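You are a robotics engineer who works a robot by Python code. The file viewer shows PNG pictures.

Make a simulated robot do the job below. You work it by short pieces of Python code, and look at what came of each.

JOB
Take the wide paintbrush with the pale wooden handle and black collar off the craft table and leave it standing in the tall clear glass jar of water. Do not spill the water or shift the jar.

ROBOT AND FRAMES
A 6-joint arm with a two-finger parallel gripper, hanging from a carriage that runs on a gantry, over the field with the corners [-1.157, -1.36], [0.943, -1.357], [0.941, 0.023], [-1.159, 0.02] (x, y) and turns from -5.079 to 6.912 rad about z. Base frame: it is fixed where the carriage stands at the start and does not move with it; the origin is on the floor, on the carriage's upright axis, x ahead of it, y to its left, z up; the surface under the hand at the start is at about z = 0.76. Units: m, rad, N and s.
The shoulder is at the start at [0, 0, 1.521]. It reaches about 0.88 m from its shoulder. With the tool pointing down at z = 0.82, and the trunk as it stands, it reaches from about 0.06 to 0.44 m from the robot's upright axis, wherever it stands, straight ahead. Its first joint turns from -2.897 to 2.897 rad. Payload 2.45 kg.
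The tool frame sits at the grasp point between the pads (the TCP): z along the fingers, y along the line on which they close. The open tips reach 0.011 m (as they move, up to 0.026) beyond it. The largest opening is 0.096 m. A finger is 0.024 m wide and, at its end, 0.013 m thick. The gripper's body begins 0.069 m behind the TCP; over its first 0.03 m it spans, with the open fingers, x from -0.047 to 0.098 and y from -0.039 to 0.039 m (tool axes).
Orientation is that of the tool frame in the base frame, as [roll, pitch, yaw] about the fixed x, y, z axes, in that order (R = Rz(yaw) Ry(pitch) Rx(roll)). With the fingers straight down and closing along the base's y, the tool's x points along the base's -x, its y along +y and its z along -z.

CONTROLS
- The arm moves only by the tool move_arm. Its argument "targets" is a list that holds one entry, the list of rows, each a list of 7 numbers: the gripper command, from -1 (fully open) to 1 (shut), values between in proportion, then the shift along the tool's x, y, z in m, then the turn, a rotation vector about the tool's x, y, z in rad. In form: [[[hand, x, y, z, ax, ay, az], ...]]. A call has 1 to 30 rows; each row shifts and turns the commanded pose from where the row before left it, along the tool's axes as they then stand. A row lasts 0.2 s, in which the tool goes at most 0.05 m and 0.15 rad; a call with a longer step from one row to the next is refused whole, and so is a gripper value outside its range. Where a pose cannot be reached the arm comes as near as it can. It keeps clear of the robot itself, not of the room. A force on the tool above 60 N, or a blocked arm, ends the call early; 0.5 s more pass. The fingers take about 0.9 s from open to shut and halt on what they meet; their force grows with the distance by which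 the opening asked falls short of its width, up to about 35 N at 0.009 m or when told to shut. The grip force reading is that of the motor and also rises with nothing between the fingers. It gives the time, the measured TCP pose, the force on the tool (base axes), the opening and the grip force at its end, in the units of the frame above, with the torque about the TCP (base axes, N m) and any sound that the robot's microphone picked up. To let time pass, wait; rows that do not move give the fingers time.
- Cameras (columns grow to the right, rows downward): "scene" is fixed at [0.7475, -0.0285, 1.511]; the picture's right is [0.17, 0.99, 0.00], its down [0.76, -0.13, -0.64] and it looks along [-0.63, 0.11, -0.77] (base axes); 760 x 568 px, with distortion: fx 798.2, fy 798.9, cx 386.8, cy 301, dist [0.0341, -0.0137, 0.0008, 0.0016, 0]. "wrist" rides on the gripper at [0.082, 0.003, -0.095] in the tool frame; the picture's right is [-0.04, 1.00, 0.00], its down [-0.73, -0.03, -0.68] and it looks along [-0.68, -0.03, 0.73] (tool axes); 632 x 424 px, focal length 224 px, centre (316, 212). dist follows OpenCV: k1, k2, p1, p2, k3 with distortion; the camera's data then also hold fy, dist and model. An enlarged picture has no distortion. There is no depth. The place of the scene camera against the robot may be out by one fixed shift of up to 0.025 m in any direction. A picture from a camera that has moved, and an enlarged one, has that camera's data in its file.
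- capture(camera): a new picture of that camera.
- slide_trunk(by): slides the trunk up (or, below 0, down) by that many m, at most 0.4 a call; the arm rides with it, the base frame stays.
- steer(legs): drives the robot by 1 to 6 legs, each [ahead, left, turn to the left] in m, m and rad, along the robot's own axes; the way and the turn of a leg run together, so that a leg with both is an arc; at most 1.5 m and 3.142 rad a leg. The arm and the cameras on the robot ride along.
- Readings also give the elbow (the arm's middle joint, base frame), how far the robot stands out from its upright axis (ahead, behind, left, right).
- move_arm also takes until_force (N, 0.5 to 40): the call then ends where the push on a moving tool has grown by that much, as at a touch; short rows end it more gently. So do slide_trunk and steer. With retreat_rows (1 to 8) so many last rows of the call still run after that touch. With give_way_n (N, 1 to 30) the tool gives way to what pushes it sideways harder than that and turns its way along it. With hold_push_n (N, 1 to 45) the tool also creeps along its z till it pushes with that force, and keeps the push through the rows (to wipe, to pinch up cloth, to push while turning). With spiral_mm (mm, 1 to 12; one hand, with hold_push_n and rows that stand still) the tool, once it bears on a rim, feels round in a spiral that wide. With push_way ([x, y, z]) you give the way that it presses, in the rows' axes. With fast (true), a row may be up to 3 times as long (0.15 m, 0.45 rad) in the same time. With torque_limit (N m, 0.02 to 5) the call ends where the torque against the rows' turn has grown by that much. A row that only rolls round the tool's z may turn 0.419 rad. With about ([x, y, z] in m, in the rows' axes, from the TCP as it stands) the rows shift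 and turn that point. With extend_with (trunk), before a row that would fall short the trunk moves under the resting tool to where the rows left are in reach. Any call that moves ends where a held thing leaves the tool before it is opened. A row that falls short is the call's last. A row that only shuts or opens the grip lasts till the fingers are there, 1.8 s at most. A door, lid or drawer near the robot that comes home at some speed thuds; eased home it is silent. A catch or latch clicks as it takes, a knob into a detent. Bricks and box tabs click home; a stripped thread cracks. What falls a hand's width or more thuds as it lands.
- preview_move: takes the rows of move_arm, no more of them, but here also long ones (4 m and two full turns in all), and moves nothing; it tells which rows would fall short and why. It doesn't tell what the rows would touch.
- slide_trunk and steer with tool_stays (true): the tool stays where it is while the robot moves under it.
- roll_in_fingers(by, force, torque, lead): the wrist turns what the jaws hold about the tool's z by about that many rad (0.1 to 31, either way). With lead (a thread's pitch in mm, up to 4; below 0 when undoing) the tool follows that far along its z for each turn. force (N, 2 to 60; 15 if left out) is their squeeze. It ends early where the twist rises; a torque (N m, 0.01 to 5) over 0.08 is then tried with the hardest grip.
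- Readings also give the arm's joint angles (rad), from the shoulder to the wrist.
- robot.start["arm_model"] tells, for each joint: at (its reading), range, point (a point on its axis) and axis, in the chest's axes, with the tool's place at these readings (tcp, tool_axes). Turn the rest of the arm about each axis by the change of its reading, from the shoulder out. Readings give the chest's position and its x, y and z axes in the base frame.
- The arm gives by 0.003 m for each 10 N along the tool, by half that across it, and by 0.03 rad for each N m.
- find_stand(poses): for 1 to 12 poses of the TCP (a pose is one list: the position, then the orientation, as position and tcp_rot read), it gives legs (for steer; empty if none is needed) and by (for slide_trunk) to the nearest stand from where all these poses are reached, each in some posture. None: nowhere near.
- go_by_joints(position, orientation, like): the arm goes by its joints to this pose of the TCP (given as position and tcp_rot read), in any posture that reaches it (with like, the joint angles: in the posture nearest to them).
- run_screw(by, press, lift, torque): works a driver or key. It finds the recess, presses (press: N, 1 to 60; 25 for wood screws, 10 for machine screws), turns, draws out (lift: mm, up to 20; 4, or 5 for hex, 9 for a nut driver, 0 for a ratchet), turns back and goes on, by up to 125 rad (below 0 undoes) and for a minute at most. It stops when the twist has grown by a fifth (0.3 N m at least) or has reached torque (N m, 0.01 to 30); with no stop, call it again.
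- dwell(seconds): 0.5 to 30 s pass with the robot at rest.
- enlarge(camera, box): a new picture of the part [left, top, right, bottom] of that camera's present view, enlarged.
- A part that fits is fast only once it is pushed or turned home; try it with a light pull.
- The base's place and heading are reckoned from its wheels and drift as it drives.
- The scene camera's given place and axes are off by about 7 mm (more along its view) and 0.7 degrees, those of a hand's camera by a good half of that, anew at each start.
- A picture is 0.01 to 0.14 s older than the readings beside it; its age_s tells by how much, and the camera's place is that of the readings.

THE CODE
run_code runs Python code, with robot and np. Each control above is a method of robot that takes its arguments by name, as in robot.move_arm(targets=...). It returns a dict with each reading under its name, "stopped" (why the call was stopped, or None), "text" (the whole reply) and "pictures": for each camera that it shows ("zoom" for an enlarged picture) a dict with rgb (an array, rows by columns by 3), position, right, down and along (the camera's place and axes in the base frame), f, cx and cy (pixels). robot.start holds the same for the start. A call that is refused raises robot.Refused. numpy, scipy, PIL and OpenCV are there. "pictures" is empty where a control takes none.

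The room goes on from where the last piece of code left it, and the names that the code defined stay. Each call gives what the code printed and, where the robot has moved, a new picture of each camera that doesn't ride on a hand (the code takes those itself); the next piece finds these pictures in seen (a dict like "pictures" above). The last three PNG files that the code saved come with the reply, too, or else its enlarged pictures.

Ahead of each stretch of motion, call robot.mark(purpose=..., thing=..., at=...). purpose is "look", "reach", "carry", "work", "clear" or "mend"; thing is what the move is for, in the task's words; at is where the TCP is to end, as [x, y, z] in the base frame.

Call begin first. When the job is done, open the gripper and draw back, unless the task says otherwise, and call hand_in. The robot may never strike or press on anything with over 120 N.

Request:
begin()

```text
The code runs in /workdir/runs/start0.
time_s: 0.0
position: [0.4481, -0.0955, 1.0452]
tcp_rot: [-3.141, -0.002, 3.141]
ft_force: [0.0, -0.2, 0.3]
ft_torque: [0.0, 0.0, 0.02]
opening: 0.096
grip_force: 0.0
joint angles: [0.211, 0.36, 0.0, 1.545, 0.0, -1.904, -0.211]
elbow: [0.1541, -0.034, 1.2008]
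trunk travel left (down, up): [-0.475, 0.127]
robot x, y, heading: [-0.0034, -0.0015, 0.002]
stands out: [0.495, 0.094, 0.105, 0.165]
chest position: [0.0002, -0.0006, 1.5215]
chest axes: [[1.0, 0.0, 0.0], [0.0, 1.0, 0.0], [0.0, 0.0, 1.0]]
at 0 s; pictures: scene
```

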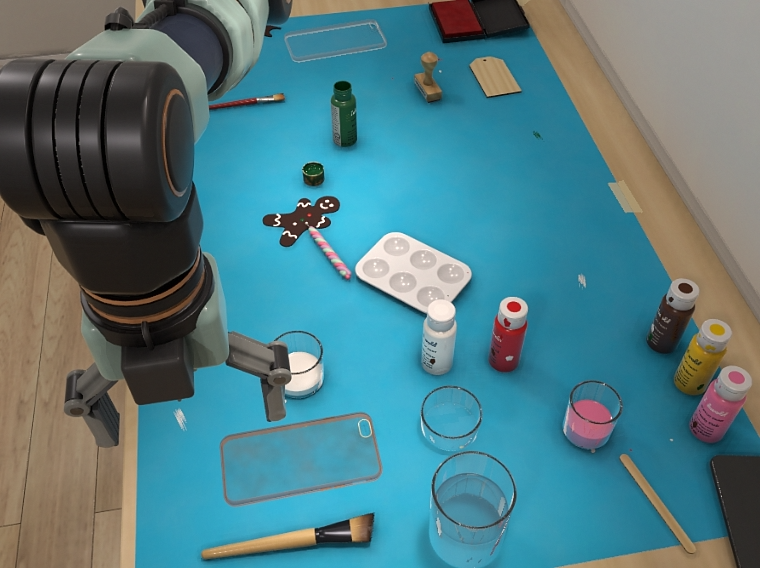

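```python
from PIL import Image
import json
print(robot.start.keys())
print({k:v for k,v in robot.start.items() if k not in('pictures','text')})
sc=robot.capture(camera='scene')['pictures']['scene']
print({k:v for k,v in sc.items() if k!='rgb'})
w=robot.capture(camera='wrist')['pictures']['wrist']
print({k:v for k,v in w.items() if k!='rgb'})
Image.fromarray(w['rgb']).resize((1264,848),Image.LANCZOS).save('w0.png')
z1=robot.enlarge(camera='scene',box=[180,440,400,568])['pictures']['zoom']
Image.fromarray(z1['rgb']).save('z1.png')
z2=robot.enlarge(camera='scene',box=[380,370,600,568])['pictures']['zoom']
Image.fromarray(z2['rgb']).save('z2.png')
for z in (z1,z2): print({k:v for k,v in z.items() if k!='rgb'}, z['rgb'].shape)
```

```text
dict_keys(['stopped', 'text', 'time_s', 'position', 'tcp_rot', 'ft_force', 'ft_torque', 'opening', 'grip_force', 'joint angles', 'elbow', 'trunk travel left (down, up)', 'robot x, y, heading', 'stands out', 'chest position', 'chest axes', 'pictures', 'arm_model'])
{'stopped': None, 'time_s': 0.0, 'position': [0.4481, -0.0955, 1.0452], 'tcp_rot': [-3.141, -0.002, 3.141], 'ft_force': [0.0, -0.2, 0.3], 'ft_torque': [0.0, 0.0, 0.02], 'opening': 0.096, 'grip_force': 0.0, 'joint angles': [0.211, 0.36, 0.0, 1.545, 0.0, -1.904, -0.211], 'elbow': [0.1541, -0.034, 1.2008], 'trunk travel left (down, up)': [-0.475, 0.127], 'robot x, y, heading': [-0.0034, -0.0015, 0.002], 'stands out': [0.495, 0.094, 0.105, 0.165], 'chest position': [0.0002, -0.0006, 1.5215], 'chest axes': [[1.0, 0.0, 0.0], [0.0, 1.0, 0.0], [0.0, 0.0, 1.0]], 'arm_model': {'at': [0.21049, 0.35901, 0.0, 1.54531, 0.0, -1.9045, -0.21049], 'range': [[-2.86234, 2.86234], [-1.15192, 2.16421], [0.0, 0.0], [0.03491, 2.56563], [-2.86234, 2.86234], [-2.00713, 0.95993], [-3.00197, 3.00197]], 'point':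 [[0.0, 0.0, 0.1009], [0.0, 0.0, 0.0], [0.0365, -0.0078, -0.0994], [0.155, -0.0331, -0.3186], [0.2566, -0.0548, -0.3212], [0.4476, -0.0956, -0.2535], [0.4476, -0.0956, -0.3235]], 'axis': [[0.0, 0.0, -1.0], [-0.2089, -0.9779, 0.0], [0.0, 0.0, 0.0], [-0.2089, -0.9779, 0.0], [0.924, -0.1974, 0.3275], [-0.2089, -0.9779, 0.0], [0.0, 0.0, -1.0]], 'slides': [False, False, False, False, False, False, False], 'tcp': [0.4476, -0.0956, -0.4751], 'tool_axes': [[-1.0, 0.0, 0.0], [0.0, 1.0, 0.0], [0.0, 0.0, -1.0]]}}
{'position': array([ 0.7475, -0.0285,  1.511 ]), 'right': array([0.1684, 0.9857, 0.    ]), 'down': array([ 0.7579, -0.1294, -0.6394]), 'along': array([-0.6303,  0.1076, -0.7689]), 'f': 798.2, 'cx': 386.8, 'cy': 301.0, 'fy': 798.9, 'dist': array([ 0.0341, -0.0137,  0.0008,  0.0016,  0.    ]), 'model': 'radial', 'age_s': 0.099}
{'position': array([ 0.3652, -0.0928,  1.1399]), 'right': array([0.0414, 0.9991, 0.0014]), 'down': array([ 0.7335, -0.0314,  0.6789]), 'along': array([ 0.6784, -0.0272, -0.7342]), 'f': 223.9, 'cx': 316.0, 'cy': 212.0, 'age_s': 0.096}
{'position': array([ 0.7475, -0.0285,  1.511 ]), 'right': array([0.1684, 0.9857, 0.    ]), 'down': array([ 0.7579, -0.1294, -0.6394]), 'along': array([-0.6303,  0.1076, -0.7689]), 'f': 2762.9, 'cx': 714.4, 'cy': -415.1, 'age_s': 0.099} (568, 760, 3)
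{'position': array([ 0.7475, -0.0285,  1.511 ]), 'right': array([0.1684, 0.9857, 0.    ]), 'down': array([ 0.7579, -0.1294, -0.6394]), 'along': array([-0.6303,  0.1076, -0.7689]), 'f': 2303.2, 'cx': 83.5, 'cy': -198.2, 'age_s': 0.099} (568, 760, 3)
at 0 s; pictures: w0.png, z1.png, z2.png
```

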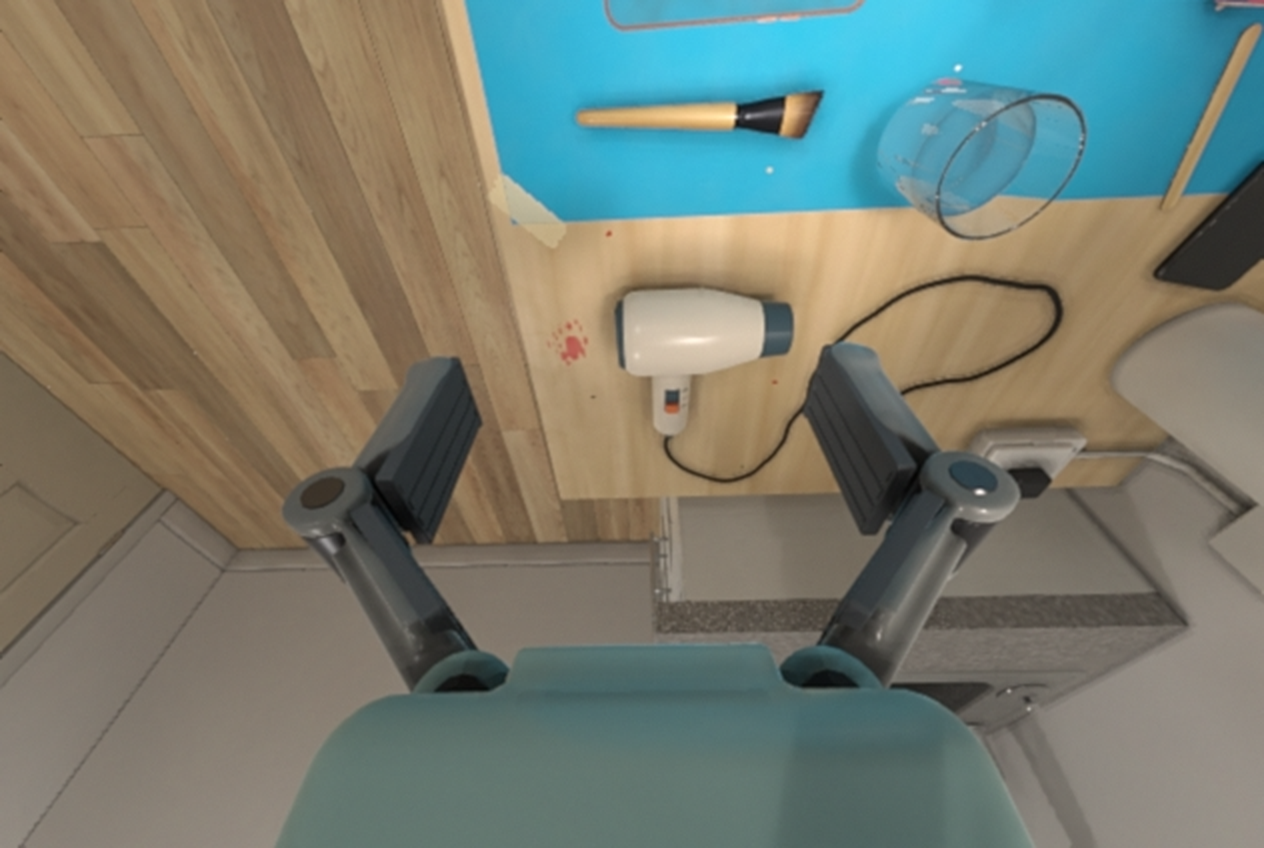

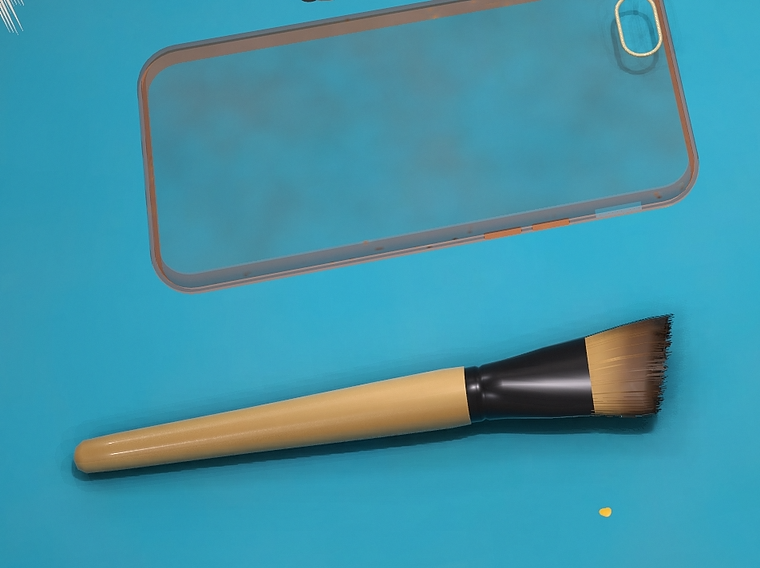

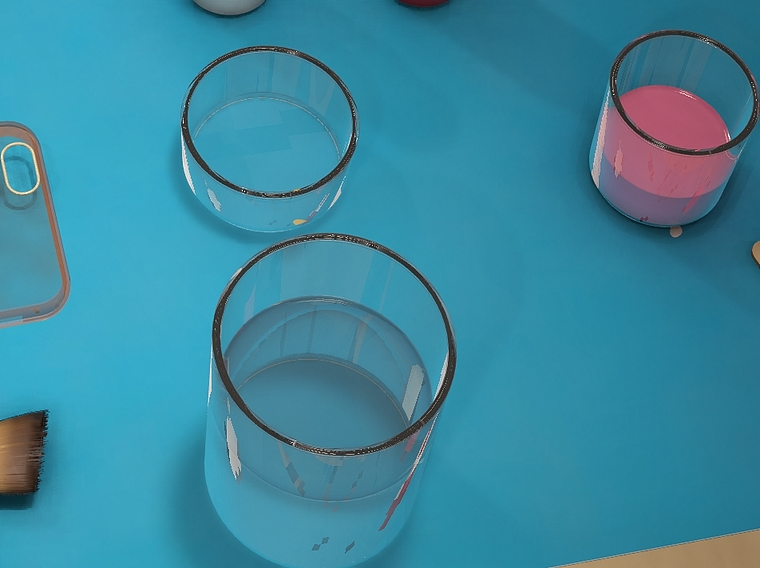

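```python
wz1=robot.enlarge(camera='wrist',box=[275,15,425,115])['pictures']['zoom']
wz2=robot.enlarge(camera='wrist',box=[415,20,565,130])['pictures']['zoom']
z3=robot.enlarge(camera='scene',box=[405,440,545,568])['pictures']['zoom']
Image.fromarray(wz1['rgb']).save('wz1.png');Image.fromarray(wz2['rgb']).save('wz2.png');Image.fromarray(z3['rgb']).save('z3.png')
for z in (wz1,wz2,z3): print({k:v for k,v in z.items() if k!='rgb'}, z['rgb'].shape)
```

```text
{'position': array([ 0.3652, -0.0928,  1.1399]), 'right': array([0.0414, 0.9991, 0.0014]), 'down': array([ 0.7335, -0.0314,  0.6789]), 'along': array([ 0.6784, -0.0272, -0.7342]), 'f': 943.3, 'cx': 172.7, 'cy': 831.4, 'age_s': 0.096} (424, 632, 3)
{'position': array([ 0.3652, -0.0928,  1.1399]), 'right': array([0.0414, 0.9991, 0.0014]), 'down': array([ 0.7335, -0.0314,  0.6789]), 'along': array([ 0.6784, -0.0272, -0.7342]), 'f': 862.9, 'cx': -354.7, 'cy': 740.1, 'age_s': 0.096} (424, 632, 3)
{'position': array([ 0.7475, -0.0285,  1.511 ]), 'right': array([0.1684, 0.9857, 0.    ]), 'down': array([ 0.7579, -0.1294, -0.6394]), 'along': array([-0.6303,  0.1076, -0.7689]), 'f': 3568.6, 'cx': -12.6, 'cy': -619.0, 'age_s': 0.099} (568, 760, 3)
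at 0 s; pictures: wz1.png, wz2.png, z3.png
```

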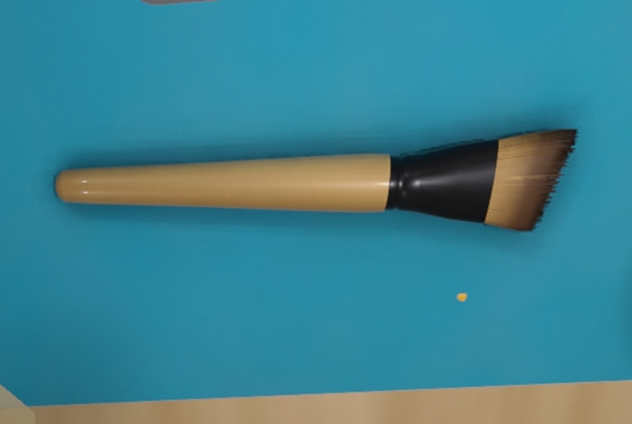

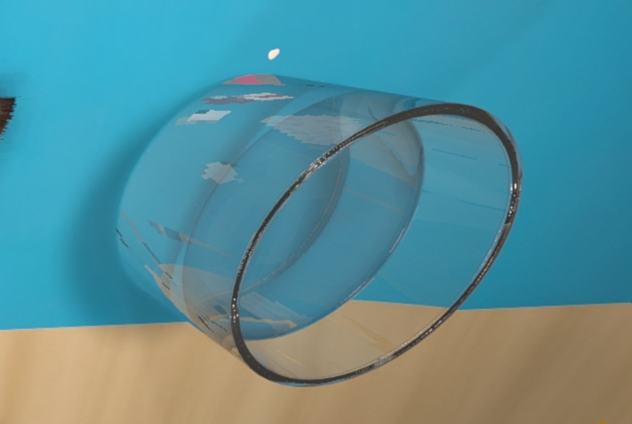

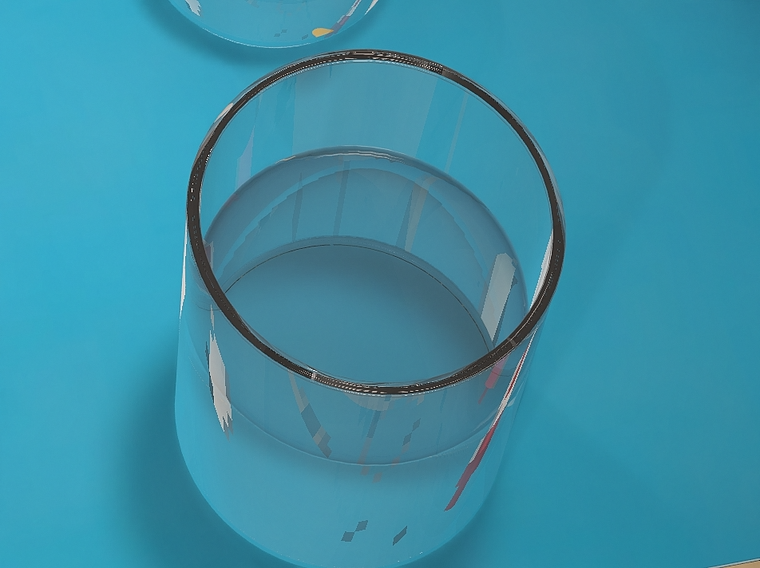

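```python
from scipy.optimize import least_squares
from scipy.spatial.transform import Rotation as Rot
def ray(c,u,v):
    d=np.array(c['along'])+np.array(c['right'])*(u-c['cx'])/c['f']+np.array(c['down'])*(v-c['cy'])/c['f']
    return np.array(c['position']),d/np.linalg.norm(d)
def onz(c,u,v,z):
    p,d=ray(c,u,v); return p+d*(z-p[2])/d[2]
def tri(*obs):
    A=np.zeros((3,3));b=np.zeros(3);rs=[]
    for c,u,v in obs:
        p,d=ray(c,u,v);M=np.eye(3)-np.outer(d,d);A+=M;b+=M@p;rs.append((p,M))
    x=np.linalg.solve(A,b);return x,[np.round(M@(x-p),4) for p,M in rs]
def proj(c,P):
    d=np.atleast_2d(P)-c['position']; z=d@c['along']
    return np.c_[c['cx']+c['f']*(d@c['right'])/z,c['cy']+c['f']*(d@c['down'])/z]
np.set_printoptions(precision=4,suppress=True)
pairs={'spot':((605,512),(462,297)),'end':((74,457),(55,186)),'junc':((467,395),(388,182)),'tip':((672,315),(577,129)),'col1':((585,338),(499,140)),'col2':((594,414),(485,223))}
for k,(a,b) in pairs.items():
    print(k,tri((z1,*a),(wz1,*b)), onz(z1,*a,0.765),onz(wz1,*b,0.765))
rs=[(360,55),(194,220),(559,240),(380,389),(240,105),(490,97),(250,335),(510,345)]
rw=[(455,108),(516,185),(235,310),(305,382),(320,162),(400,352),(470,290),(265,225),(390,121),(500,130)]
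for c,pts in((z3,rs),(wz2,rw)):
  for z in (0.84,0.86,0.87,0.88,0.9):
    P=np.array([onz(c,*p,z)[:2] for p in pts])
    r=least_squares(lambda x:np.linalg.norm(P-x[:2],axis=1)-x[2],[*P.mean(0),.04]);print(z,r.x,np.abs(r.fun).max())
```

```text
spot (array([ 0.4577, -0.0028,  0.7739]), [array([-0.0026,  0.0068,  0.0012]), array([ 0.0026, -0.0068, -0.0012])]) [ 0.4572 -0.0094  0.765 ] [0.4576 0.0068 0.765 ]
end (array([ 0.4191, -0.1424,  0.7707]), [array([-0.0009,  0.0093, -0.0011]), array([ 0.0009, -0.0093,  0.0011])]) [ 0.417  -0.1528  0.765 ] [ 0.4188 -0.1336  0.765 ]
junc (array([ 0.4221, -0.0348,  0.7828]), [array([-0.0027,  0.0079,  0.0011]), array([ 0.0027, -0.0079, -0.0011])]) [ 0.4174 -0.043   0.765 ] [ 0.4223 -0.0234  0.765 ]
tip (array([0.4103, 0.022 , 0.7872]), [array([-0.0026,  0.0054,  0.0015]), array([ 0.0026, -0.0054, -0.0015])]) [0.4034 0.0179 0.765 ] [0.4106 0.0356 0.765 ]
col1 (array([ 0.4124, -0.0018,  0.7863]), [array([-0.0028,  0.0066,  0.0015]), array([ 0.0028, -0.0066, -0.0015])]) [ 0.4061 -0.0078  0.765 ] [0.4124 0.0112 0.765 ]
col2 (array([ 0.4341, -0.002 ,  0.785 ]), [array([-0.0028,  0.0069,  0.0014]), array([ 0.0028, -0.0069, -0.0014])]) [ 0.429  -0.0085  0.765 ] [0.4353 0.0108 0.765 ]
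0.84 [0.4302 0.1065 0.0373] 0.0002768881119062719
0.86 [0.4397 0.1025 0.0361] 0.00026863511305841997
0.87 [0.4444 0.1004 0.0356] 0.0002645086136307401
0.88 [0.4491 0.0984 0.035 ] 0.0002603821142639698
0.9 [0.4586 0.0944 0.0339] 0.0002521291154178318
0.84 [0.4472 0.1307 0.0382] 0.00031166179705965913
0.86 [0.4417 0.1158 0.0357] 0.0002908774159600669
0.87 [0.439  0.1083 0.0344] 0.0002804852253618928
0.88 [0.4363 0.1009 0.0331] 0.0002700930348017022
0.9 [0.4308 0.086  0.0306] 0.00024930865372136887
at 0 s; pictures: none, as the robot has not moved
```

```python
za=robot.enlarge(camera='scene',box=[40,340,170,460])['pictures']['zoom']
zb=robot.enlarge(camera='scene',box=[200,320,330,440])['pictures']['zoom']
wf=robot.enlarge(camera='wrist',box=[120,140,520,300])['pictures']['zoom']
from PIL import ImageDraw
def TR(r): return np.array(r['position']),Rot.from_euler('xyz',r['tcp_rot']).as_matrix()
p0,R0=TR(robot.start)
def draw(c,name,pts,col='red',s=1):
    im=Image.fromarray(c['rgb']); 
    if s!=1: im=im.resize((im.width*s,im.height*s),Image.LANCZOS)
    d=ImageDraw.Draw(im)
    for u,v in proj(c,np.array(pts))*s: d.ellipse([u-2,v-2,u+2,v+2],fill=col)
    im.save(name)
tips=[p0+R0@np.array([x,sy*y,0.011]) for sy in(-1,1) for x in(-.012,.012) for y in(.048,.061)]
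draw(za,'za.png',tips);draw(zb,'zb.png',tips);draw(wf,'wf.png',tips,s=2)
print(proj(za,np.array(tips[:4])),proj(zb,np.array(tips[4:])))
```

```text
[[568.4384 537.9849]
 [474.3838 551.7527]
 [572.1078 392.608 ]
 [480.6476 405.6267]] [[491.522  531.716 ]
 [581.4513 518.5521]
 [476.8567 391.8949]
 [564.4086 379.4325]]
at 0 s; pictures: za.png, zb.png, wf.png
```

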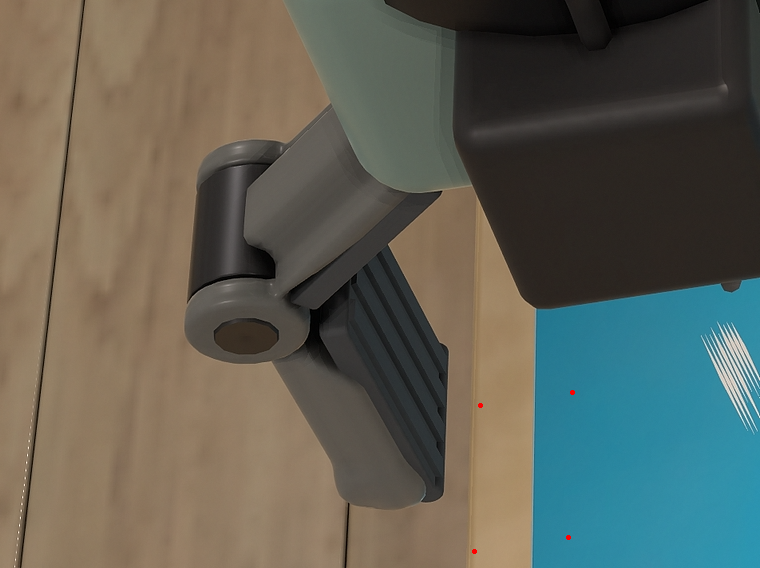

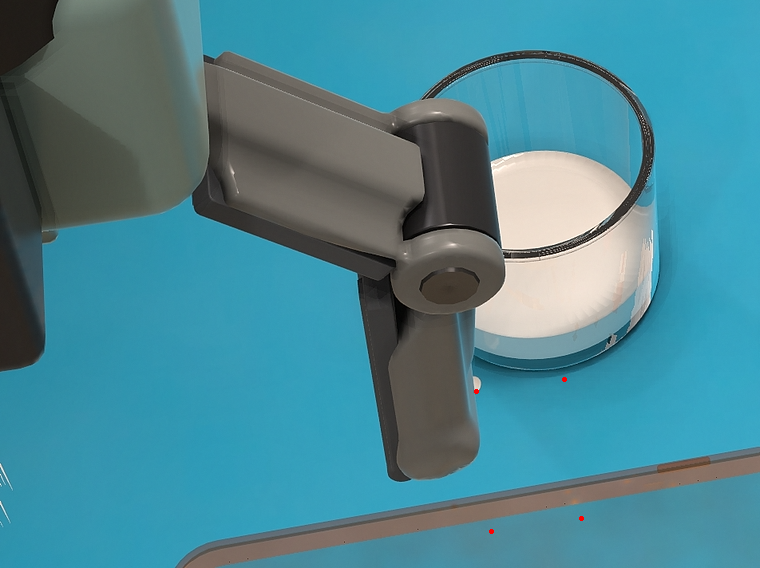

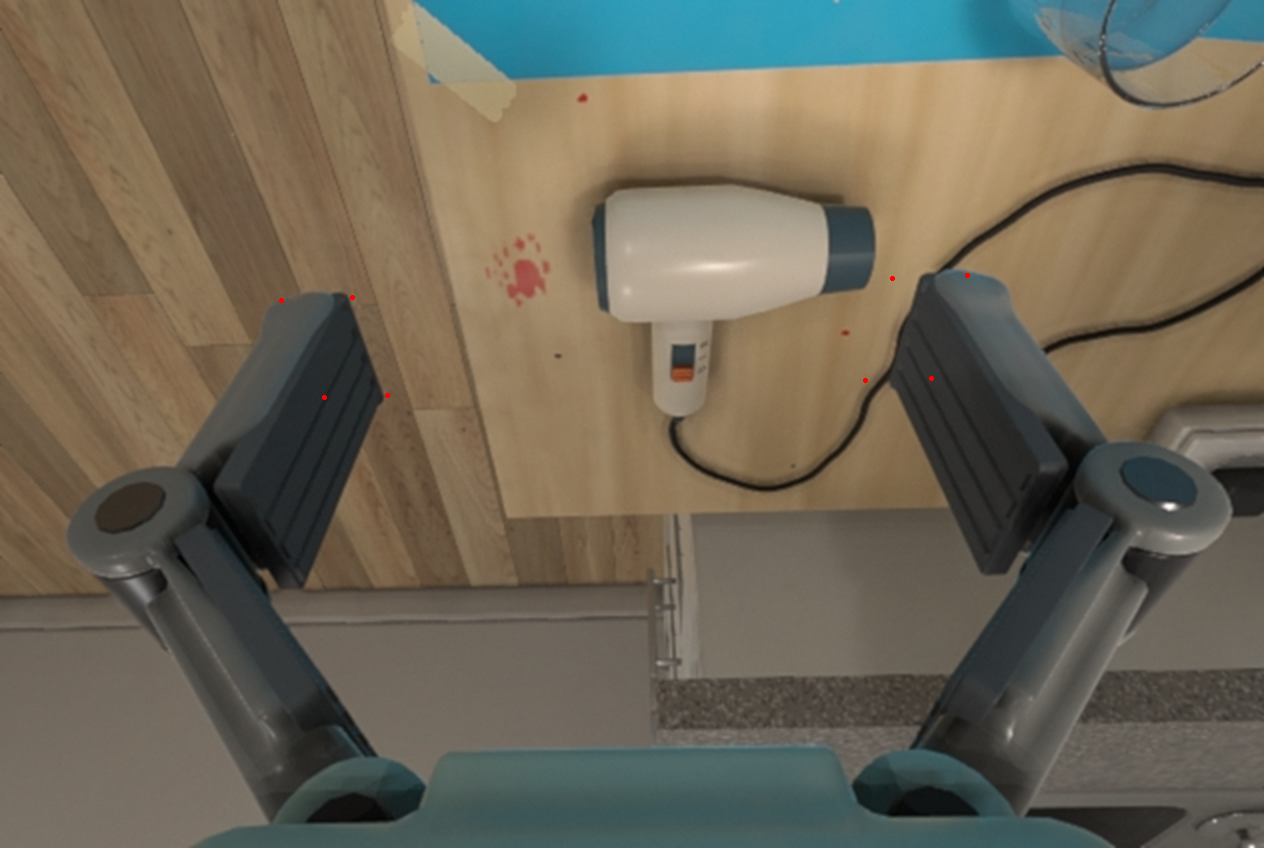

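```python
def adj(c,dp,dr):
    Q=Rot.from_rotvec(dr).as_matrix(); o=dict(c); o['position']=c['position']+dp
    for k in('right','down','along'): o[k]=Q@c[k]
    return o
def adjw(c,R,dp,dr): return adj(c,R@dp,R@dr)
def fit(x,ret=False):
    S=lambda c:adj(c,x[0:3],x[3:6]); W=lambda c:adjw(c,R0,x[6:9],x[9:12])
    zt,hy,tz=x[12:15]; jar=x[15:19]; res=[]
    res+=list(x[0:3]/.015)+list(x[3:6]/.008)+list(x[6:9]/.003)+list(x[9:12]/.005)+[(zt-.76)/.005,(hy-.049)/.002,(tz-.011)/.002]
    def rr(c,uv,P,s): 
        p,d=ray(c,*uv); v=P-p; return list((v-d*(v@d))/s)
    T=lambda a,b:p0+R0@np.array([a,b*hy,tz])
    for c,uv,P in((S(za),(443,499),T(-.011,-1)),(S(za),(448,349),T(.011,-1)),(S(zb),(391,481),T(-.011,1)),
                  (W(wf),(347/2,293/2),T(.011,-1)),(W(wf),(383/2,400/2),T(-.011,-1)),(W(wf),(922/2,274/2),T(.011,1)),(W(wf),(890/2,382/2),T(-.011,1))):
        res+=rr(c,uv,P,.001)
    out={}
    for k,(a,b) in pairs.items():
        P,e=tri((S(z1),*a),(W(wz1),*b)); out[k]=P; res+=list(e[0]*0)+rr(S(z1),a,P,.0005)
    res.append((out['spot'][2]-zt)/.001); res.append((out['junc'][2]-zt-.014)/.003); res.append((out['end'][2]-zt-.005)/.003)
    for c,pts in((S(z3),rs),(W(wz2),rw)):
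        for p in pts: res.append((np.linalg.norm(onz(c,*p,jar[2])[:2]-jar[:2])-jar[3])/.0007)
    return out if ret else np.array(res)
x0=np.r_[np.zeros(12),.76,.049,.011,.44,.11,.865,.035]
F=least_squares(fit,x0,x_scale=.01);X=F.x;print(X,F.cost);print(fit(X,True))
S=lambda c:adj(c,X[0:3],X[3:6])
zt=X[12]
for n,uv in dict(case1=(190,291),case2=(440,250),case3=(680,203),h_up=(200,417),h_dn=(205,461)).items(): print(n,onz(S(z1),*uv,zt+.005))
# arm model
am=robot.start['arm_model'];idx=[0,1,3,4,5,6]
def fk(q):
    R=np.array(am['tool_axes']).T.astype(float);p=np.array(am['tcp'])
    for i,j in list(enumerate(idx))[::-1]:
        a=np.array(am['axis'][j]);a=a/np.linalg.norm(a);Q=Rot.from_rotvec(a*(q[i]-am['at'][j])).as_matrix();o=np.array(am['point'][j])
        p=o+Q@(p-o);R=Q@R
    return p,R
def ik(p,R,zs,q0):
    def f(q):
        a,b=fk(q);return np.r_[a+[0,0,zs]-p,.3*Rot.from_matrix(b@R.T).as_rotvec()]
    r=least_squares(f,q0);return r.x,np.linalg.norm(r.fun)
qs=np.array(am['at'])[idx]
def Rg(a,yaw=0):
    z=np.array([0,np.sin(a),-np.cos(a)]);x=np.array([0,-np.cos(a),-np.sin(a)])
    return Rot.from_euler('z',yaw).as_matrix()@np.c_[x,np.cross(z,x),z]
d=np.radians
for zs in(1.40,1.37,1.34):
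    q,e=ik(np.array([.42,-.11,.788]),Rg(d(20)),zs,qs+[0,0,0,0,0,-1.5]);print(zs,'pick',q,round(e,4))
    for yaw in(30,45,60,75):
        R=Rg(d(20-68),d(yaw));dirv=np.array([np.sin(d(yaw)),-np.cos(d(yaw)),0])
        for h in(1.03,.905):
            q2,e=ik(np.array([.44,.11,h])+dirv*.03,R,zs,q);print('   ',yaw,h,q2,round(e,4))
```

```text
[ 0.0019  0.009  -0.0128  0.0043  0.001  -0.0077 -0.0033 -0.0019  0.0025
  0.0027  0.0006 -0.0021  0.7586  0.0488  0.0095  0.445   0.1152  0.8545
  0.0359] 10.863764951632666
{'spot': array([0.4612, 0.0048, 0.7593]), 'end': array([ 0.422 , -0.1363,  0.7627]), 'junc': array([ 0.4247, -0.0275,  0.7669]), 'tip': array([0.4125, 0.0312, 0.7685]), 'col1': array([0.4146, 0.0066, 0.7683]), 'col2': array([0.4371, 0.006 , 0.7687])}
case1 [ 0.3788 -0.1022  0.7636]
case2 [ 0.3786 -0.0306  0.7636]
case3 [0.376  0.0401 0.7636]
h_up [ 0.4169 -0.1016  0.7636]
h_dn [ 0.4297 -0.101   0.7636]
1.4 pick [ 0.4165  0.3838  1.0108  0.3183 -1.5424 -2.0202] 0.0
    30 1.03 [-0.5463  0.3248  1.7053 -0.8978 -1.888  -1.9098] 0.0
    30 0.905 [-0.5463  0.2725  1.3666 -0.8397 -1.6335 -1.6065] 0.0
    45 1.03 [-0.5369  0.2329  1.8397 -0.8182 -1.7332 -2.1043] 0.0
    45 0.905 [-0.5369  0.1678  1.5099 -0.8107 -1.4603 -1.8178] 0.0
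    60 1.03 [-0.5016  0.1484  1.955  -0.6884 -1.5785 -2.3139] 0.0
    60 0.905 [-0.5016  0.0743  1.6275 -0.7272 -1.2715 -2.051 ] 0.0
    75 1.03 [-0.4372  0.0784  2.044  -0.5035 -1.4368 -2.5558] 0.0
    75 0.905 [-0.4372 -0.0013  1.7153 -0.5715 -1.0844 -2.3372] 0.0
1.37 pick [ 0.4165  0.3575  1.1522  0.3192 -1.6518 -1.9841] 0.0
    30 1.03 [-0.5463  0.3564  1.7624 -0.9229 -1.9424 -1.9842] 0.0
    30 0.905 [-0.5463  0.2723  1.4649 -0.8467 -1.6988 -1.6801] 0.0
    45 1.03 [-0.5369  0.268   1.8968 -0.8315 -1.7959 -2.1733] 0.0
    45 0.905 [-0.5369  0.1709  1.6039 -0.8052 -1.5275 -1.8882] 0.0
    60 1.03 [-0.5016  0.1866  2.013  -0.6911 -1.6527 -2.3752] 0.0
    60 0.905 [-0.5016  0.0794  1.7195 -0.71   -1.3447 -2.1172] 0.0
    75 1.03 [-0.4372  0.1191  2.1033 -0.4992 -1.5244 -2.604 ] 0.0
    75 0.905 [-0.4372  0.0048  1.8067 -0.5468 -1.1671 -2.3945] 0.0
1.34 pick [ 0.4165  0.3447  1.2704  0.3236 -1.7518 -1.9505] 0.0
    30 1.03 [-0.5463  0.3948  1.811  -0.9524 -1.994  -2.0602] 0.0
    30 0.905 [-0.5463  0.2806  1.5515 -0.8581 -1.7612 -1.7524] 0.0
    45 1.03 [-0.5369  0.3103  1.9459 -0.8493 -1.8568 -2.2436] 0.0
    45 0.905 [-0.5369  0.1822  1.6879 -0.8045 -1.5935 -1.9568] 0.0
    60 1.03 [-0.5016  0.2326  2.0631 -0.6985 -1.7266 -2.4372] 0.0
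    60 0.905 [-0.5016  0.0926  1.8026 -0.6981 -1.4181 -2.1807] 0.0
    75 1.03 [-0.4372  0.1683  2.1548 -0.4991 -1.6129 -2.6522] 0.0
    75 0.905 [-0.4372  0.0191  1.8899 -0.5279 -1.2509 -2.4479] 0.0
at 0 s; pictures: none, as the robot has not moved
```

```python
from scipy.spatial.transform import Slerp
def rows_from(p,R,poses):
    rows=[]
    for pp,RR,g in poses:
        rows.append([float(g),*map(float,R.T@(pp-p)),*map(float,Rot.from_matrix(R.T@RR).as_rotvec())]);p,R=pp,RR
    return rows
def ease(n,k=.25):
    t=(np.arange(n)+.5)/n; v=np.minimum(1,np.minimum(t,1-t)/k+.15); return np.cumsum(v)/v.sum()
def line(p,R,p1,R1,g0,g1,n):
    sl=Slerp([0,1],Rot.from_matrix([R,R1]))
    return [(p+(p1-p)*s,sl(min(s,1)).as_matrix(),g0+(g1-g0)*s) for s in ease(n)]
def show(r): print({k:r[k] for k in('stopped','time_s','position','tcp_rot','ft_force','ft_torque','opening','grip_force','joint angles','chest position')})
A=d(15); yaw0=-np.arctan2(.4247-.422,.1088)
RG=Rg(A,yaw0); PG=np.array([.4228,-.108,.7875]); PP=PG-RG[:,2]*.06
robot.mark(purpose='reach',thing='wide paintbrush with the pale wooden handle and black collar',at=PP.tolist())
r=robot.slide_trunk(by=-.13);show(r)
p,R=TR(r)
rows=rows_from(p,R,line(p,R,PP,RG,-1,.2,14))
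print(np.abs(np.array(rows)).max(0),max(np.linalg.norm(x[4:]) for x in rows))
print(robot.preview_move(targets=[rows])['text'])
r=robot.move_arm(targets=[rows]);show(r)
p1,R1=TR(r)
w1=robot.capture(camera='wrist')['pictures']['wrist']
Image.fromarray(w1['rgb']).resize((1264,848),Image.LANCZOS).save('w1.png')
```

```text
{'stopped': None, 'time_s': 2.1, 'position': [0.4471, -0.0962, 0.9151], 'tcp_rot': [-3.141, -0.002, 3.141], 'ft_force': [0.0, -0.2, -0.7], 'ft_torque': [0.02, 0.02, -0.02], 'opening': 0.096, 'grip_force': 0.1, 'joint angles': [0.211, 0.36, 0.0, 1.545, 0.0, -1.902, -0.211], 'chest position': [0.0004, -0.0004, 1.3918]}
[0.9694 0.0042 0.002  0.0059 0.0175 0.0182 0.134 ] 0.13637116864538334
every row is in reach
{'stopped': None, 'time_s': 5.4, 'position': [0.4233, -0.1238, 0.8448], 'tcp_rot': [-3.138, 0.264, -1.591], 'ft_force': [-1.1, -0.1, 0.6], 'ft_torque': [-0.01, 0.0, -0.02], 'opening': 0.0389, 'grip_force': 0.0, 'joint angles': [0.405, 0.339, 0.0, 1.316, 0.248, -1.747, -1.922], 'chest position': [0.0005, -0.0004, 1.3917]}
at 5 s; pictures: scene, w1.png
```

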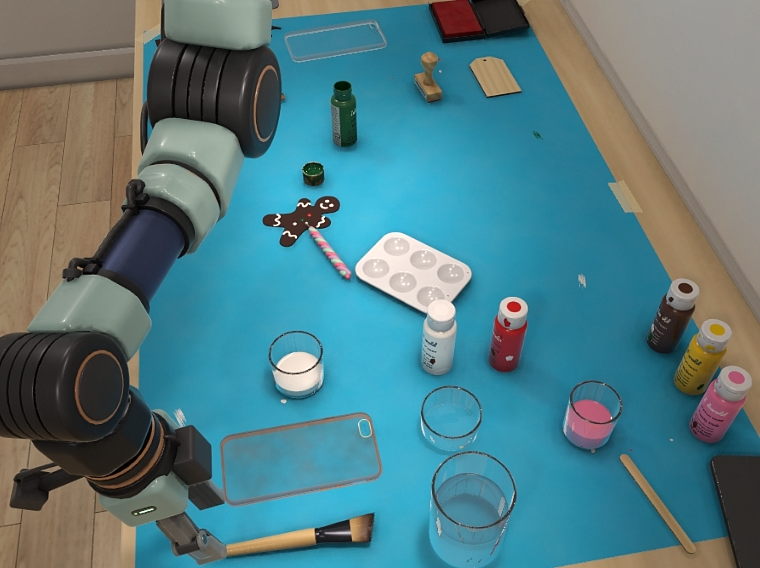

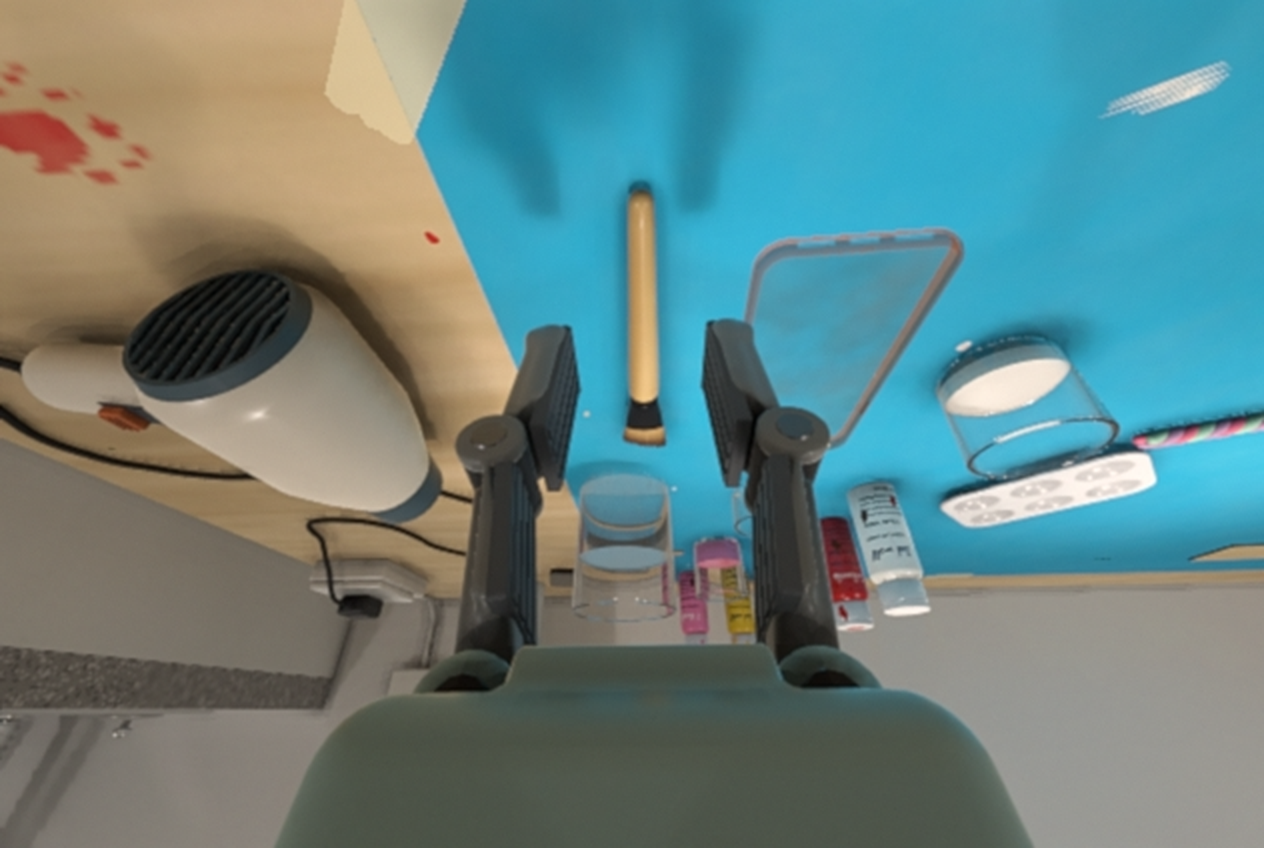

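```python
wa=robot.enlarge(camera='wrist',box=[200,80,440,240])['pictures']['zoom']
wb=robot.enlarge(camera='wrist',box=[245,195,395,320])['pictures']['zoom']
zc=robot.enlarge(camera='scene',box=[140,460,270,568])['pictures']['zoom']
W=lambda c,R:adjw(c,R,X[6:9],X[9:12])
o=fit(X,True)
circ=lambda c,z,r,n=24:[np.array([c[0]+r*np.cos(t),c[1]+r*np.sin(t),z]) for t in np.linspace(0,2*np.pi,n,endpoint=False)]
tp=[p1+R1@np.array([x,sy*.0195,0.024]) for sy in(-1,1) for x in(-.011,.011)]
draw(W(wa,R1),'wa.png',list(o.values())+tp,s=2)
draw(W(wb,R1),'wb.png',list(o.values())+circ(X[15:17],X[17],X[18])+circ(X[15:17],zt,X[18]),s=2)
draw(S(zc),'zc.png',tp)
print(proj(W(wa,R1),np.array(list(o.values())+tp))*2)
```

```text
[[492.269  660.1644]
 [632.2513  71.1893]
 [642.4834 597.5598]
 [700.5847 743.24  ]
 [691.8004 689.7701]
 [594.4579 693.1516]
 [477.9557 587.5287]
 [455.4736 431.3283]
 [791.1637 578.8938]
 [804.0565 420.3299]]
at 5 s; pictures: wa.png, wb.png, zc.png
```

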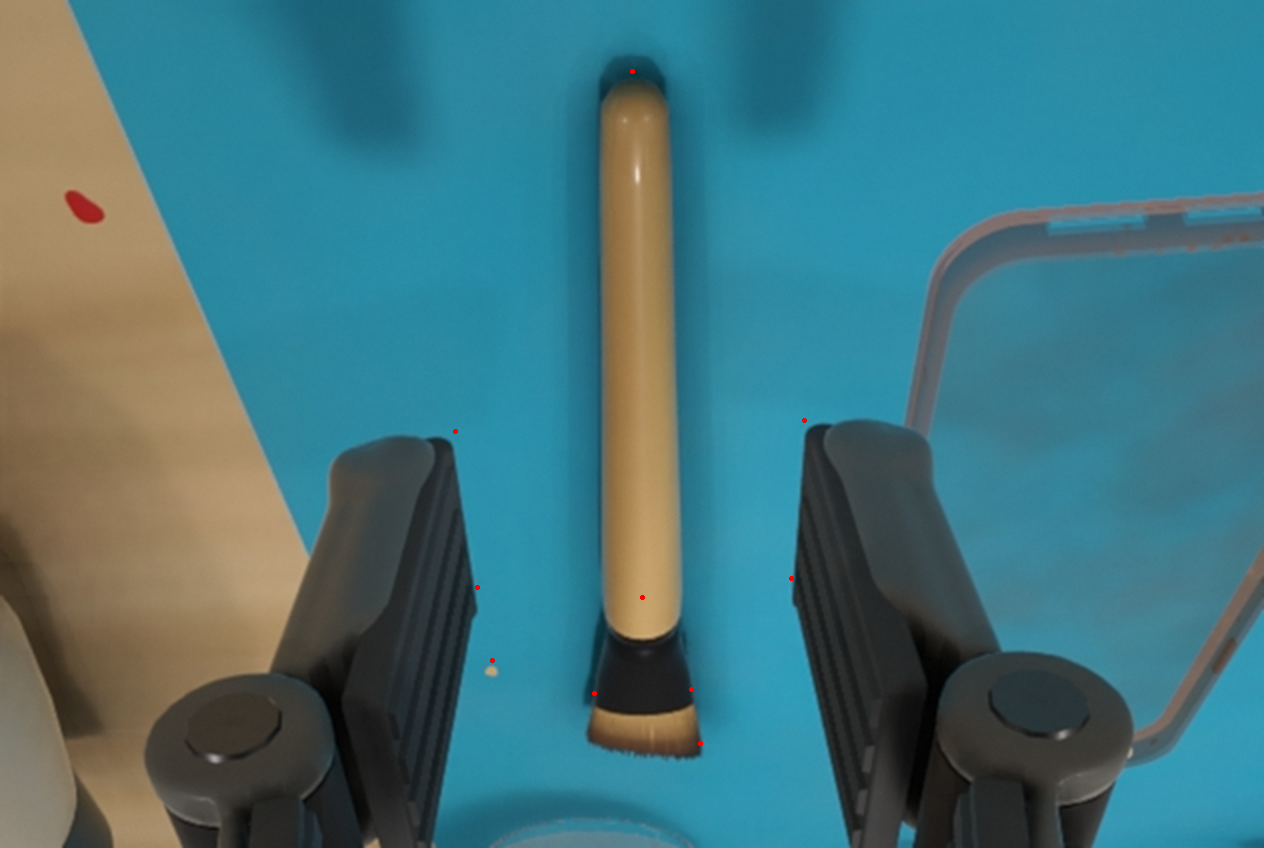

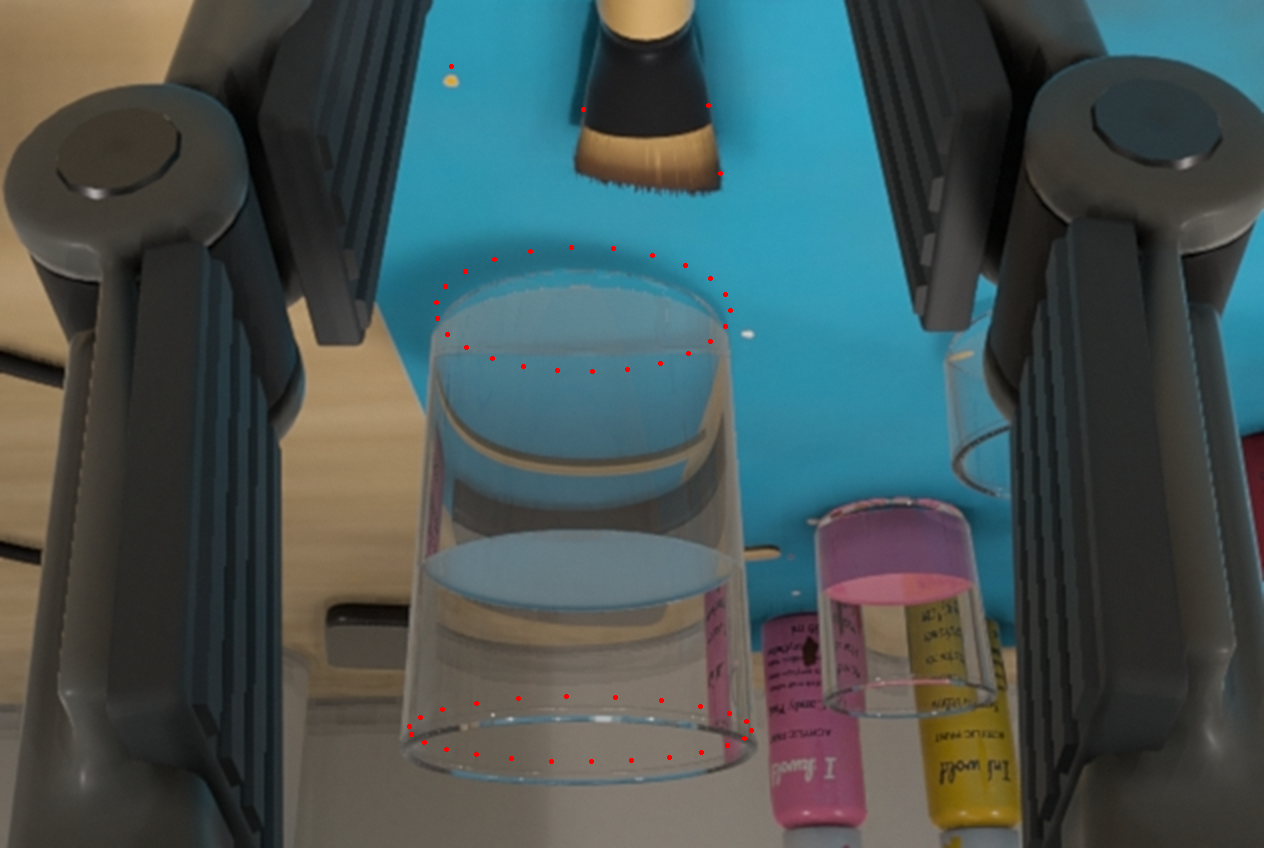

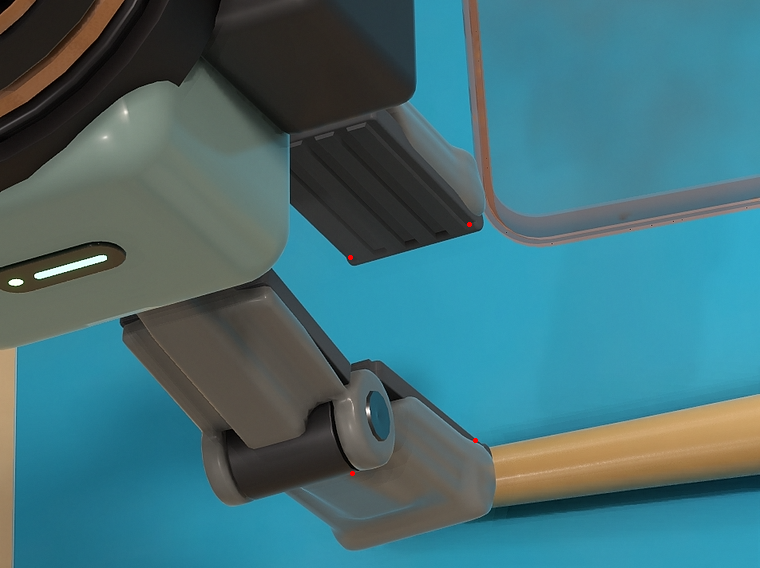

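```python
rb=[(404,747),(757,745),(580,717),(580,780),(480,722),(680,722),(480,773),(680,773)]
def fit2(x,ret=False):
    S=lambda c:adj(c,x[0:3],x[3:6]); W0=lambda c:adjw(c,R0,x[6:9],x[9:12]); W1=lambda c:adjw(c,R1,x[6:9],x[9:12])
    zt,hy,tz=x[12:15]; jar=x[15:19]; hy1,tz1=x[19:21]; res=[]
    res+=list(x[0:3]/.015)+list(x[3:6]/.008)+list(x[6:9]/.003)+list(x[9:12]/.005)+[(zt-.76)/.005,(hy-.049)/.002,(tz-.011)/.002,(hy1-.02)/.002,(tz1-.024)/.002]
    def rr(c,uv,P,s): 
        p,d=ray(c,*uv); v=P-p; return list((v-d*(v@d))/s)
    T=lambda a,b:p0+R0@np.array([a,b*hy,tz]); T1=lambda a,b:p1+R1@np.array([a,b*hy1,tz1])
    for c,uv,P in((S(za),(443,499),T(-.011,-1)),(S(za),(448,349),T(.011,-1)),(S(zb),(391,481),T(-.011,1)),
                  (W0(wf),(347/2,293/2),T(.011,-1)),(W0(wf),(383/2,400/2),T(-.011,-1)),(W0(wf),(922/2,274/2),T(.011,1)),(W0(wf),(890/2,382/2),T(-.011,1)),
                  (W1(wa),(451/2,439/2),T1(.011,-1)),(W1(wa),(478/2,606/2),T1(-.011,-1)),(W1(wa),(807/2,427/2),T1(.011,1)),(W1(wa),(792/2,598/2),T1(-.011,1)),
                  (S(zc),(352,265),T1(.011,1)),(S(zc),(482,229),T1(-.011,1))):
        res+=rr(c,uv,P,.0015)
    out={}
    obs={'spot':[(S(z1),605,512),(W0(wz1),462,297),(W1(wb),451/2,81/2)],
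         'tip':[(S(z1),672,315),(W0(wz1),577,129),(W1(wb),721/2,190/2)],
         'red':[(W0(wf),583/2,98/2),(W1(wa),85/2,207/2)],
         'white':[(W0(wz2),274,53),(W1(wb),747/2,334/2)],
         'end':[(S(z1),74,457),(W0(wz1),55,186),(W1(wa),634/2,80/2)],
         'junc':[(S(z1),467,395),(W0(wz1),388,182)]}
    for k,ob in obs.items():
        P,e=tri(*ob); out[k]=P
        for c,u,v in ob: res+=rr(c,(u,v),P,.0007 if k in('spot','red','white') else .0015)
    for k in('spot','red','white'): res.append((out[k][2]-zt)/.001)
    for c,pts in((S(z3),rs),(W0(wz2),rw)):
        for p in pts: res.append((np.linalg.norm(onz(c,*p,jar[2])[:2]-jar[:2])-jar[3])/.001)
    C=proj(W1(wb),np.array(circ(jar[:2],jar[2],jar[3],2000)))*2
    for p in rb: res.append(np.linalg.norm(C-p,axis=1).min()/5)
    return out if ret else np.array(res)
F=least_squares(fit2,np.r_[X,.02,.024],x_scale=.01,diff_step=None);X2=F.x;print(X2,F.cost);o=fit2(X2,True);print(o)
print(np.sqrt(np.diag(np.linalg.inv(F.jac.T@F.jac))))
```

```text
[-0.0017  0.0099 -0.0203  0.0015  0.0021 -0.0051 -0.0048 -0.0018  0.0052
  0.0035  0.0026 -0.002   0.7618  0.0482  0.0106  0.4447  0.1116  0.8561
  0.0354  0.0191  0.0232] 10.129386103637753
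{'spot': array([0.4606, 0.0028, 0.7623]), 'tip': array([0.4126, 0.0286, 0.7717]), 'red': array([ 0.5022, -0.1195,  0.7608]), 'white': array([0.4053, 0.1159, 0.7623]), 'end': array([ 0.4219, -0.1363,  0.7654]), 'junc': array([ 0.4246, -0.0291,  0.7699])}
[0.004  0.0032 0.0036 0.0043 0.0047 0.0052 0.0007 0.0008 0.0014 0.0031
 0.0024 0.0042 0.0017 0.0007 0.0014 0.001  0.0015 0.0015 0.0003 0.0007
 0.0014]
at 5 s; pictures: none, as the robot has not moved
```

```python
X=X2; zt=X[12]
S=lambda c:adj(c,X[0:3],X[3:6]); W=lambda c,R:adjw(c,R,X[6:9],X[9:12])
PG=np.array([.4227,-.108,.7897])
robot.mark(purpose='reach',thing='wide paintbrush with the pale wooden handle and black collar',at=PG.tolist())
r=robot.move_arm(targets=[rows_from(p1,R1,line(p1,R1,PG,RG,.2,.35,6))]);show(r)
if r['stopped'] is None and abs(r['ft_force'][2])<3:
    r=robot.move_arm(targets=[[[1,0,0,0,0,0,0]]]);show(r)
p2,R2=TR(r)
wc=robot.enlarge(camera='wrist',box=[220,120,420,300])['pictures']['zoom']
zd=robot.enlarge(camera='scene',box=[170,460,390,568])['pictures']['zoom']
Image.fromarray(wc['rgb']).resize((1264,848),Image.LANCZOS).save('wc.png');Image.fromarray(zd['rgb']).save('zd.png')
```

```text
{'stopped': None, 'time_s': 6.9, 'position': [0.4236, -0.1061, 0.7913], 'tcp_rot': [3.141, 0.267, -1.601], 'ft_force': [-0.7, 0.0, -0.6], 'ft_torque': [0.0, -0.02, 0.01], 'opening': 0.0316, 'grip_force': 0.0, 'joint angles': [0.374, 0.344, 0.0, 1.134, 0.25, -1.567, -1.927], 'chest position': [0.0004, -0.0004, 1.3917]}
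{'stopped': None, 'time_s': 7.6, 'position': [0.4237, -0.1059, 0.7914], 'tcp_rot': [3.141, 0.256, -1.601], 'ft_force': [0.3, -0.2, -0.5], 'ft_torque': [0.01, -0.01, 0.01], 'opening': 0.0105, 'grip_force': 34.7, 'joint angles': [0.368, 0.34, 0.0, 1.138, 0.241, -1.567, -1.922], 'chest position': [0.0004, -0.0004, 1.3917]}
at 8 s; pictures: scene, wc.png, zd.png
```

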